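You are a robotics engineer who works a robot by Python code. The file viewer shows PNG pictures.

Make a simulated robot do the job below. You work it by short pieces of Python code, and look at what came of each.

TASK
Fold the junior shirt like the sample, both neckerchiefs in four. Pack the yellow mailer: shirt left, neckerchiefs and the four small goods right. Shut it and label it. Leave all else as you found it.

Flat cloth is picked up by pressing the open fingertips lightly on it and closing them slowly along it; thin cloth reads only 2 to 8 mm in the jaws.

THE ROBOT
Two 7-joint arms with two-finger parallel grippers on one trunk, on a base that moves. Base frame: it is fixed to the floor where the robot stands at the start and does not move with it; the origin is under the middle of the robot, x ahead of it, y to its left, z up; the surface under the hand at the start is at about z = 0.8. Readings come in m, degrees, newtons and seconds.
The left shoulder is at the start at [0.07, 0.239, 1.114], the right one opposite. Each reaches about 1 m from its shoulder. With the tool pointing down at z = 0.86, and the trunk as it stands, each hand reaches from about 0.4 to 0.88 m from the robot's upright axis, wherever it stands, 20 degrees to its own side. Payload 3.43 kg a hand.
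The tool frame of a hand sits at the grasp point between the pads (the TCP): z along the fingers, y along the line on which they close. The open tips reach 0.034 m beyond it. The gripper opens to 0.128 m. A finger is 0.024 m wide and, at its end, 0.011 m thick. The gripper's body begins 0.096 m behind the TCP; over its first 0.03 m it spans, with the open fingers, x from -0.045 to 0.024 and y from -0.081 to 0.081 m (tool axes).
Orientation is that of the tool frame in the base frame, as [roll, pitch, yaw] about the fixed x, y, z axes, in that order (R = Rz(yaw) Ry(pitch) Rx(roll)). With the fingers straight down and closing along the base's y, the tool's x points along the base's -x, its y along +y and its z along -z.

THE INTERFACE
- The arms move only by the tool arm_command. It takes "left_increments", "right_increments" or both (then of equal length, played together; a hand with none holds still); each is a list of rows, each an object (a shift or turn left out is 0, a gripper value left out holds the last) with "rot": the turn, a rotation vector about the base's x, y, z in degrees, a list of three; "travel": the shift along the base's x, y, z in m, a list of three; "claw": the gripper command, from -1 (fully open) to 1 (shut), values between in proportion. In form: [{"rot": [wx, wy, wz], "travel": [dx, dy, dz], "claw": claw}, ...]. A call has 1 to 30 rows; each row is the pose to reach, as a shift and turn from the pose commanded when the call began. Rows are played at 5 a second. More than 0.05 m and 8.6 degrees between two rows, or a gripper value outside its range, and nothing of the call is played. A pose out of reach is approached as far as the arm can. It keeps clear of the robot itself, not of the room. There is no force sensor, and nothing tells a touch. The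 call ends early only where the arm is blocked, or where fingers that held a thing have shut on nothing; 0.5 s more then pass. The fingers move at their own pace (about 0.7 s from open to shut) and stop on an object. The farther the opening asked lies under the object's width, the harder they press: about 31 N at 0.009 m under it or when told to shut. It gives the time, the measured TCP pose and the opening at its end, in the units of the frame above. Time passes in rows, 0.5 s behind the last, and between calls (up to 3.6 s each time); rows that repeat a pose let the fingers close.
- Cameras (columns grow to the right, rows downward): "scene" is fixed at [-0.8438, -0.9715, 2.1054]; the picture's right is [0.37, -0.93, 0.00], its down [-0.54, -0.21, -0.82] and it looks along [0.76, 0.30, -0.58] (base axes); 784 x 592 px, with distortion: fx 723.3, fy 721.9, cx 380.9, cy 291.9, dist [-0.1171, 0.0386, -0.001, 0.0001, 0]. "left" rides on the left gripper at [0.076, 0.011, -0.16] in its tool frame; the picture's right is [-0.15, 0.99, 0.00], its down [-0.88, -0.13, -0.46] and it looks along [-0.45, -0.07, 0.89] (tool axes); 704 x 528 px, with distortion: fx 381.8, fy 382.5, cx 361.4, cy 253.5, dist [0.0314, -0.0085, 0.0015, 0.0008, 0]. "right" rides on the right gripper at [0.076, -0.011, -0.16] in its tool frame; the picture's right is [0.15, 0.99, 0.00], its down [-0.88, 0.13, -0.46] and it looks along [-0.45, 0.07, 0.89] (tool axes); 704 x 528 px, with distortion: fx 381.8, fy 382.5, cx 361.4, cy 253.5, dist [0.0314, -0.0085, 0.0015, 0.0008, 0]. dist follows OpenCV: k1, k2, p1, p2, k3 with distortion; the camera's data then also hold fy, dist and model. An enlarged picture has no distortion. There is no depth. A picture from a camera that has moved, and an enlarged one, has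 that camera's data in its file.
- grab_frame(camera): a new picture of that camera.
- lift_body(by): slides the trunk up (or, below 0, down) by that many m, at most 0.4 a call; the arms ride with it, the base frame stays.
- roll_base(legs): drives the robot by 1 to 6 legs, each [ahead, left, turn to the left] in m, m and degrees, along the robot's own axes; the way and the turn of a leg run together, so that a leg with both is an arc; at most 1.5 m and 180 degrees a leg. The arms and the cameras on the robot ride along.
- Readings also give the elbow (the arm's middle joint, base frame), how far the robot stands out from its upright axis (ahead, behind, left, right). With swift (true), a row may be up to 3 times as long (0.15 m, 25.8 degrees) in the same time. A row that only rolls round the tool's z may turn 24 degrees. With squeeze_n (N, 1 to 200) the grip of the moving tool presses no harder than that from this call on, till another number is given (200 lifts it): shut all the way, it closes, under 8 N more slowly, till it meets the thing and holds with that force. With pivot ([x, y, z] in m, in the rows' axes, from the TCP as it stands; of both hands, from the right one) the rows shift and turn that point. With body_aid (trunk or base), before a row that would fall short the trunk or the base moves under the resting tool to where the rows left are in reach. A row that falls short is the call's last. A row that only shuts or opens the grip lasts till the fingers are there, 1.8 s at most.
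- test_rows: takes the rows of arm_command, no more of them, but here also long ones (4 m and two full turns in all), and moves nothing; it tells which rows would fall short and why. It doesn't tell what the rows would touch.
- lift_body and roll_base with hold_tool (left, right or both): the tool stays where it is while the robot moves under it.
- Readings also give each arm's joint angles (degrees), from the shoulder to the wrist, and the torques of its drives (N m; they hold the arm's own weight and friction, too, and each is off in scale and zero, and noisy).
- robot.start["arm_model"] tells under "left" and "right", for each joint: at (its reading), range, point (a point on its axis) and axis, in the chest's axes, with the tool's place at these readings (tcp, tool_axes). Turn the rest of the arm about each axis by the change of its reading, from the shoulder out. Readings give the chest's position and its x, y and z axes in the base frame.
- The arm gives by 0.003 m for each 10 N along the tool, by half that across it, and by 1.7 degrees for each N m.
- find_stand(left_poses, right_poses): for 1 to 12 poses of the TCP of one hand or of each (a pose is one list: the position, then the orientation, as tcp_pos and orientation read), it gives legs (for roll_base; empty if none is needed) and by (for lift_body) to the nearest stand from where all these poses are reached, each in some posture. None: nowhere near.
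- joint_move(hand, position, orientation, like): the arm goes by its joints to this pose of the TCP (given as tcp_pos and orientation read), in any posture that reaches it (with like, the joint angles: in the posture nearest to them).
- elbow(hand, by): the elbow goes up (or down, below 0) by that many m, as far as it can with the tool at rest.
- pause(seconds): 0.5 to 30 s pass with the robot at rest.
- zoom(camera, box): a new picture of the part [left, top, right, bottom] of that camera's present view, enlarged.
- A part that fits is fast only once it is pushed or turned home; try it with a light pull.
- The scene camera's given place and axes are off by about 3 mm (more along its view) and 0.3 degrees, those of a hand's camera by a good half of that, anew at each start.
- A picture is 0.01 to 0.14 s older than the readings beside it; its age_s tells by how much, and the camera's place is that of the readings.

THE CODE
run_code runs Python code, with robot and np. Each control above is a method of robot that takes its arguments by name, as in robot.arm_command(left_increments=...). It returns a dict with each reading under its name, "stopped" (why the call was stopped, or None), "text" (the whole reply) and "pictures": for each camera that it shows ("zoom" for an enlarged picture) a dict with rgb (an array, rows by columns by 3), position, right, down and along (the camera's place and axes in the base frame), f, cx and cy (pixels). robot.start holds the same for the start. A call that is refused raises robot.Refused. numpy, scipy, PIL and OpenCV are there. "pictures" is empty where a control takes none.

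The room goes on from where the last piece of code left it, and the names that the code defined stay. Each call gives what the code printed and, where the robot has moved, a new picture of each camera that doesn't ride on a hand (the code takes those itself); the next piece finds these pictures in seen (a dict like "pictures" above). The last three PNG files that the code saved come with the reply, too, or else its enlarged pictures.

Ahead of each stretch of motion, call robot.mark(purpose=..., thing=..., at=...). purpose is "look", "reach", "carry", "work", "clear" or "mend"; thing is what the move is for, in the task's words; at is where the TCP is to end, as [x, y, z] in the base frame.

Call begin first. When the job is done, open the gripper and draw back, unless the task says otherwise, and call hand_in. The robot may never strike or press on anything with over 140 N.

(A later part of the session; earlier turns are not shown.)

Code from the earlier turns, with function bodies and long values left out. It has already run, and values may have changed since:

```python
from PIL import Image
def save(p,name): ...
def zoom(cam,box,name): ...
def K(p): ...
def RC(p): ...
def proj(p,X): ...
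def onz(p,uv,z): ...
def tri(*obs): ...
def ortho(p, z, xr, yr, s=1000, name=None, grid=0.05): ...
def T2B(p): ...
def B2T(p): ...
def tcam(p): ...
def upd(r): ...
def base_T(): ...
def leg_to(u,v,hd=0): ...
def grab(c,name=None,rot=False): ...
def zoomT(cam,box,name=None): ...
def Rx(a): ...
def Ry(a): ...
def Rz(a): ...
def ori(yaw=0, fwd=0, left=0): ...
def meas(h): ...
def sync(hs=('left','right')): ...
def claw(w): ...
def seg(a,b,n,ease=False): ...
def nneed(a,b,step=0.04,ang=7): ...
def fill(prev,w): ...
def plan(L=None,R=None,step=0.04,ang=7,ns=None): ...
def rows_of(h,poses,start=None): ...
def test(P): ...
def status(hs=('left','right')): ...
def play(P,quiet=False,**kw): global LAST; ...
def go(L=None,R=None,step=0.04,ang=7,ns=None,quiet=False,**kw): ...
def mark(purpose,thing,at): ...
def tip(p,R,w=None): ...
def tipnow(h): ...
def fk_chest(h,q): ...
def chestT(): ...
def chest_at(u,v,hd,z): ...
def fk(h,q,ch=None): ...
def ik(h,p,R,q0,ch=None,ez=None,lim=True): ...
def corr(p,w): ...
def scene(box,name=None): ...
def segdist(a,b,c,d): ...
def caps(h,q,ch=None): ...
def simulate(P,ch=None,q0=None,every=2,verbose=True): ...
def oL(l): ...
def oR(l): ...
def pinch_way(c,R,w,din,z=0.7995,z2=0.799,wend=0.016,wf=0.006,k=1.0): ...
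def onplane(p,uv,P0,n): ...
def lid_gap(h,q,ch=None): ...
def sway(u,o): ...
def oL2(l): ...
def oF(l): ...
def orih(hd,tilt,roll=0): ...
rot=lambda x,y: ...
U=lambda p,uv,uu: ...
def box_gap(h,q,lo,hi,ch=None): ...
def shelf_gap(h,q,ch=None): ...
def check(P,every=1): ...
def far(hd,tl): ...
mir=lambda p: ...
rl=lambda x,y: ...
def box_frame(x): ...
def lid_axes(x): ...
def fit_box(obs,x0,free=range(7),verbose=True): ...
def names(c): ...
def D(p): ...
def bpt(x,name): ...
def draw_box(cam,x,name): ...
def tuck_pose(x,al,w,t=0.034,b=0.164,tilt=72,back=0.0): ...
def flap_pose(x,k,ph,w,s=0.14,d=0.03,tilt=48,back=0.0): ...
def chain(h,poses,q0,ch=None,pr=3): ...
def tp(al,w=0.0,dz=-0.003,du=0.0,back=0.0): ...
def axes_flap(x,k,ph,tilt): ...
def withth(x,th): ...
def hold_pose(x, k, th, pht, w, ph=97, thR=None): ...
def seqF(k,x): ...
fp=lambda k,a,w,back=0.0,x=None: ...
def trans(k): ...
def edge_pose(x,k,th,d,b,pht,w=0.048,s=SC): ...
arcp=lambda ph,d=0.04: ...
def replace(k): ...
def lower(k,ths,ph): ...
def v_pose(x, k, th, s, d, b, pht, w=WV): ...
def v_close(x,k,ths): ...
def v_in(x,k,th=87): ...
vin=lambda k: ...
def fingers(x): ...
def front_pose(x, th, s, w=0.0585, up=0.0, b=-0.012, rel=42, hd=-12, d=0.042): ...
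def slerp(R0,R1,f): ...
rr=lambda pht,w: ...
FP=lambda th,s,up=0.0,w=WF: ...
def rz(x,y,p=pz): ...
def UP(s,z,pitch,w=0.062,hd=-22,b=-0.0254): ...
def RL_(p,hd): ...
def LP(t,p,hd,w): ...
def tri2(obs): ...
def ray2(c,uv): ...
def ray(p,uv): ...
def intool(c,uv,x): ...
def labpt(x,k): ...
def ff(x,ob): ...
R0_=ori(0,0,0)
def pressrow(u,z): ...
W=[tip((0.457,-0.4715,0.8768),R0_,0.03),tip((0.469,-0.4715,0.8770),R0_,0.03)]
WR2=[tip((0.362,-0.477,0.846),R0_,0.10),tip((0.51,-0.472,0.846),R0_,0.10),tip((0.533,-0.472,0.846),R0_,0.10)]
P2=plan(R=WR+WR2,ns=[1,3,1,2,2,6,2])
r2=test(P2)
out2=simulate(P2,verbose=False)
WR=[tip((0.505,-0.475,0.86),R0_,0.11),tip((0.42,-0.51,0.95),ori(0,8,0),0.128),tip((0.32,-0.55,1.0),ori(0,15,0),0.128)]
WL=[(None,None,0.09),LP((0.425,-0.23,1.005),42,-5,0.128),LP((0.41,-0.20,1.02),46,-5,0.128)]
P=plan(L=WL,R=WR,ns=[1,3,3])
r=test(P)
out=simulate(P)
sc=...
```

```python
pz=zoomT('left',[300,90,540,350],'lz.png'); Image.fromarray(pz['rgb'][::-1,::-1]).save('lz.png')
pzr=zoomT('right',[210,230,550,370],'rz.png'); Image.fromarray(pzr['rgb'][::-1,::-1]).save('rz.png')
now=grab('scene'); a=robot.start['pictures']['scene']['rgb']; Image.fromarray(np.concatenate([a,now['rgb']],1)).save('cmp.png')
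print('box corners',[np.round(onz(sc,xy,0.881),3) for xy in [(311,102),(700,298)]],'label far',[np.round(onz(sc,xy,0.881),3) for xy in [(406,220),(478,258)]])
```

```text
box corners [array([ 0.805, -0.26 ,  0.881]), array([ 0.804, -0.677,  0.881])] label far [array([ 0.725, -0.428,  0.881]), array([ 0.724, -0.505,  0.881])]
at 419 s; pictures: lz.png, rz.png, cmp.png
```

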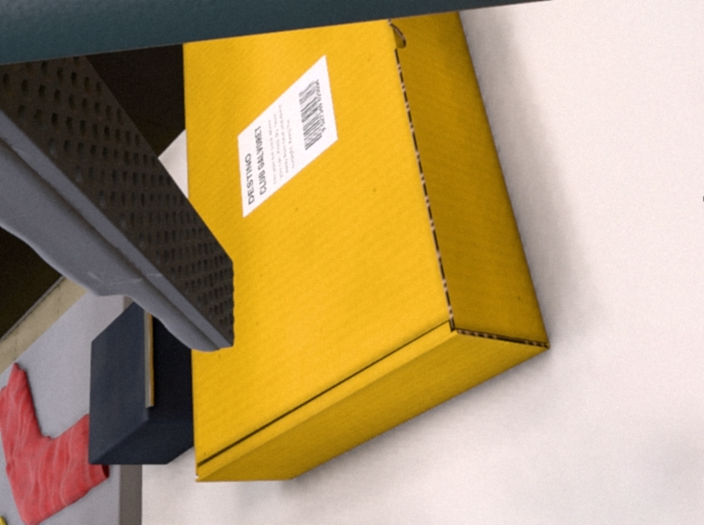

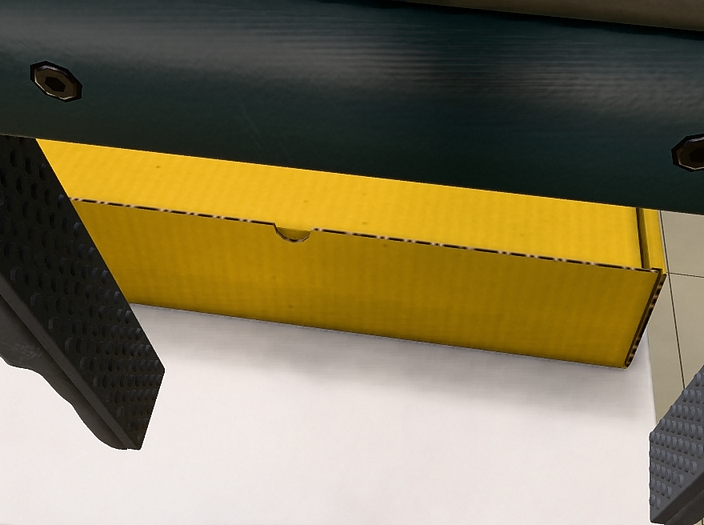

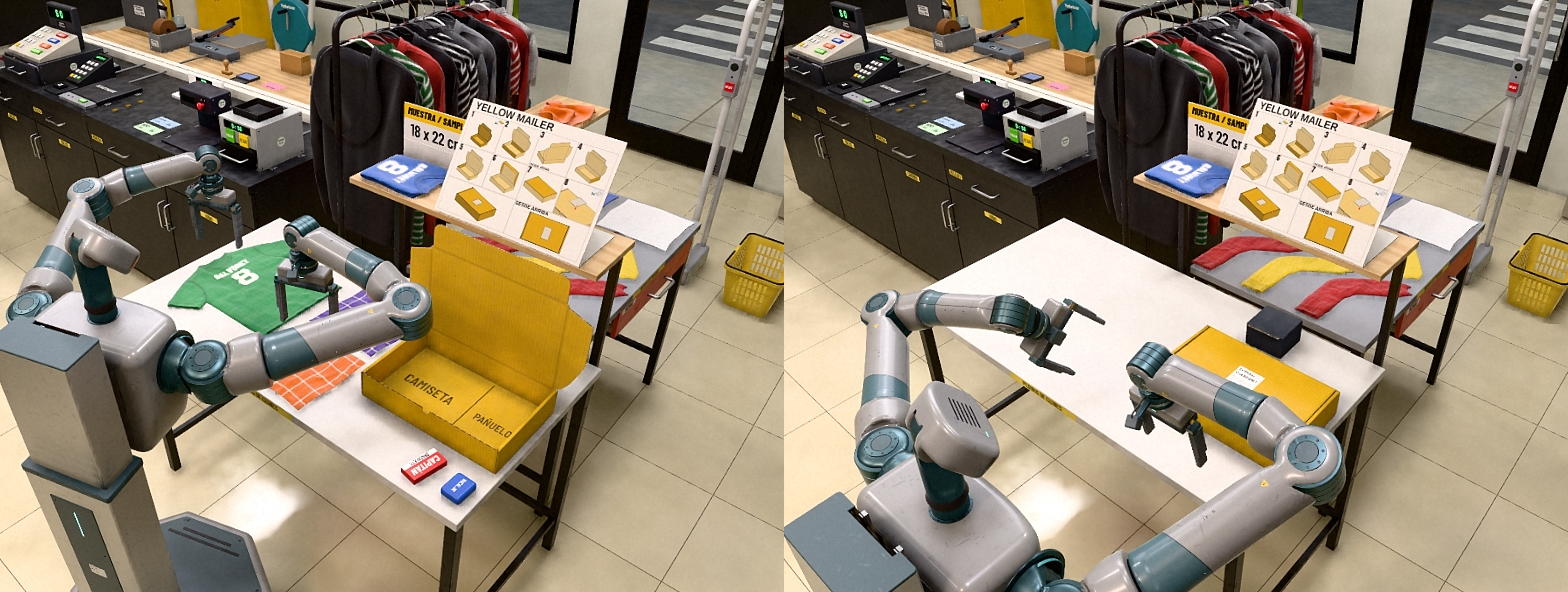

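Request:
hand_in()

```text
Handed in.
```

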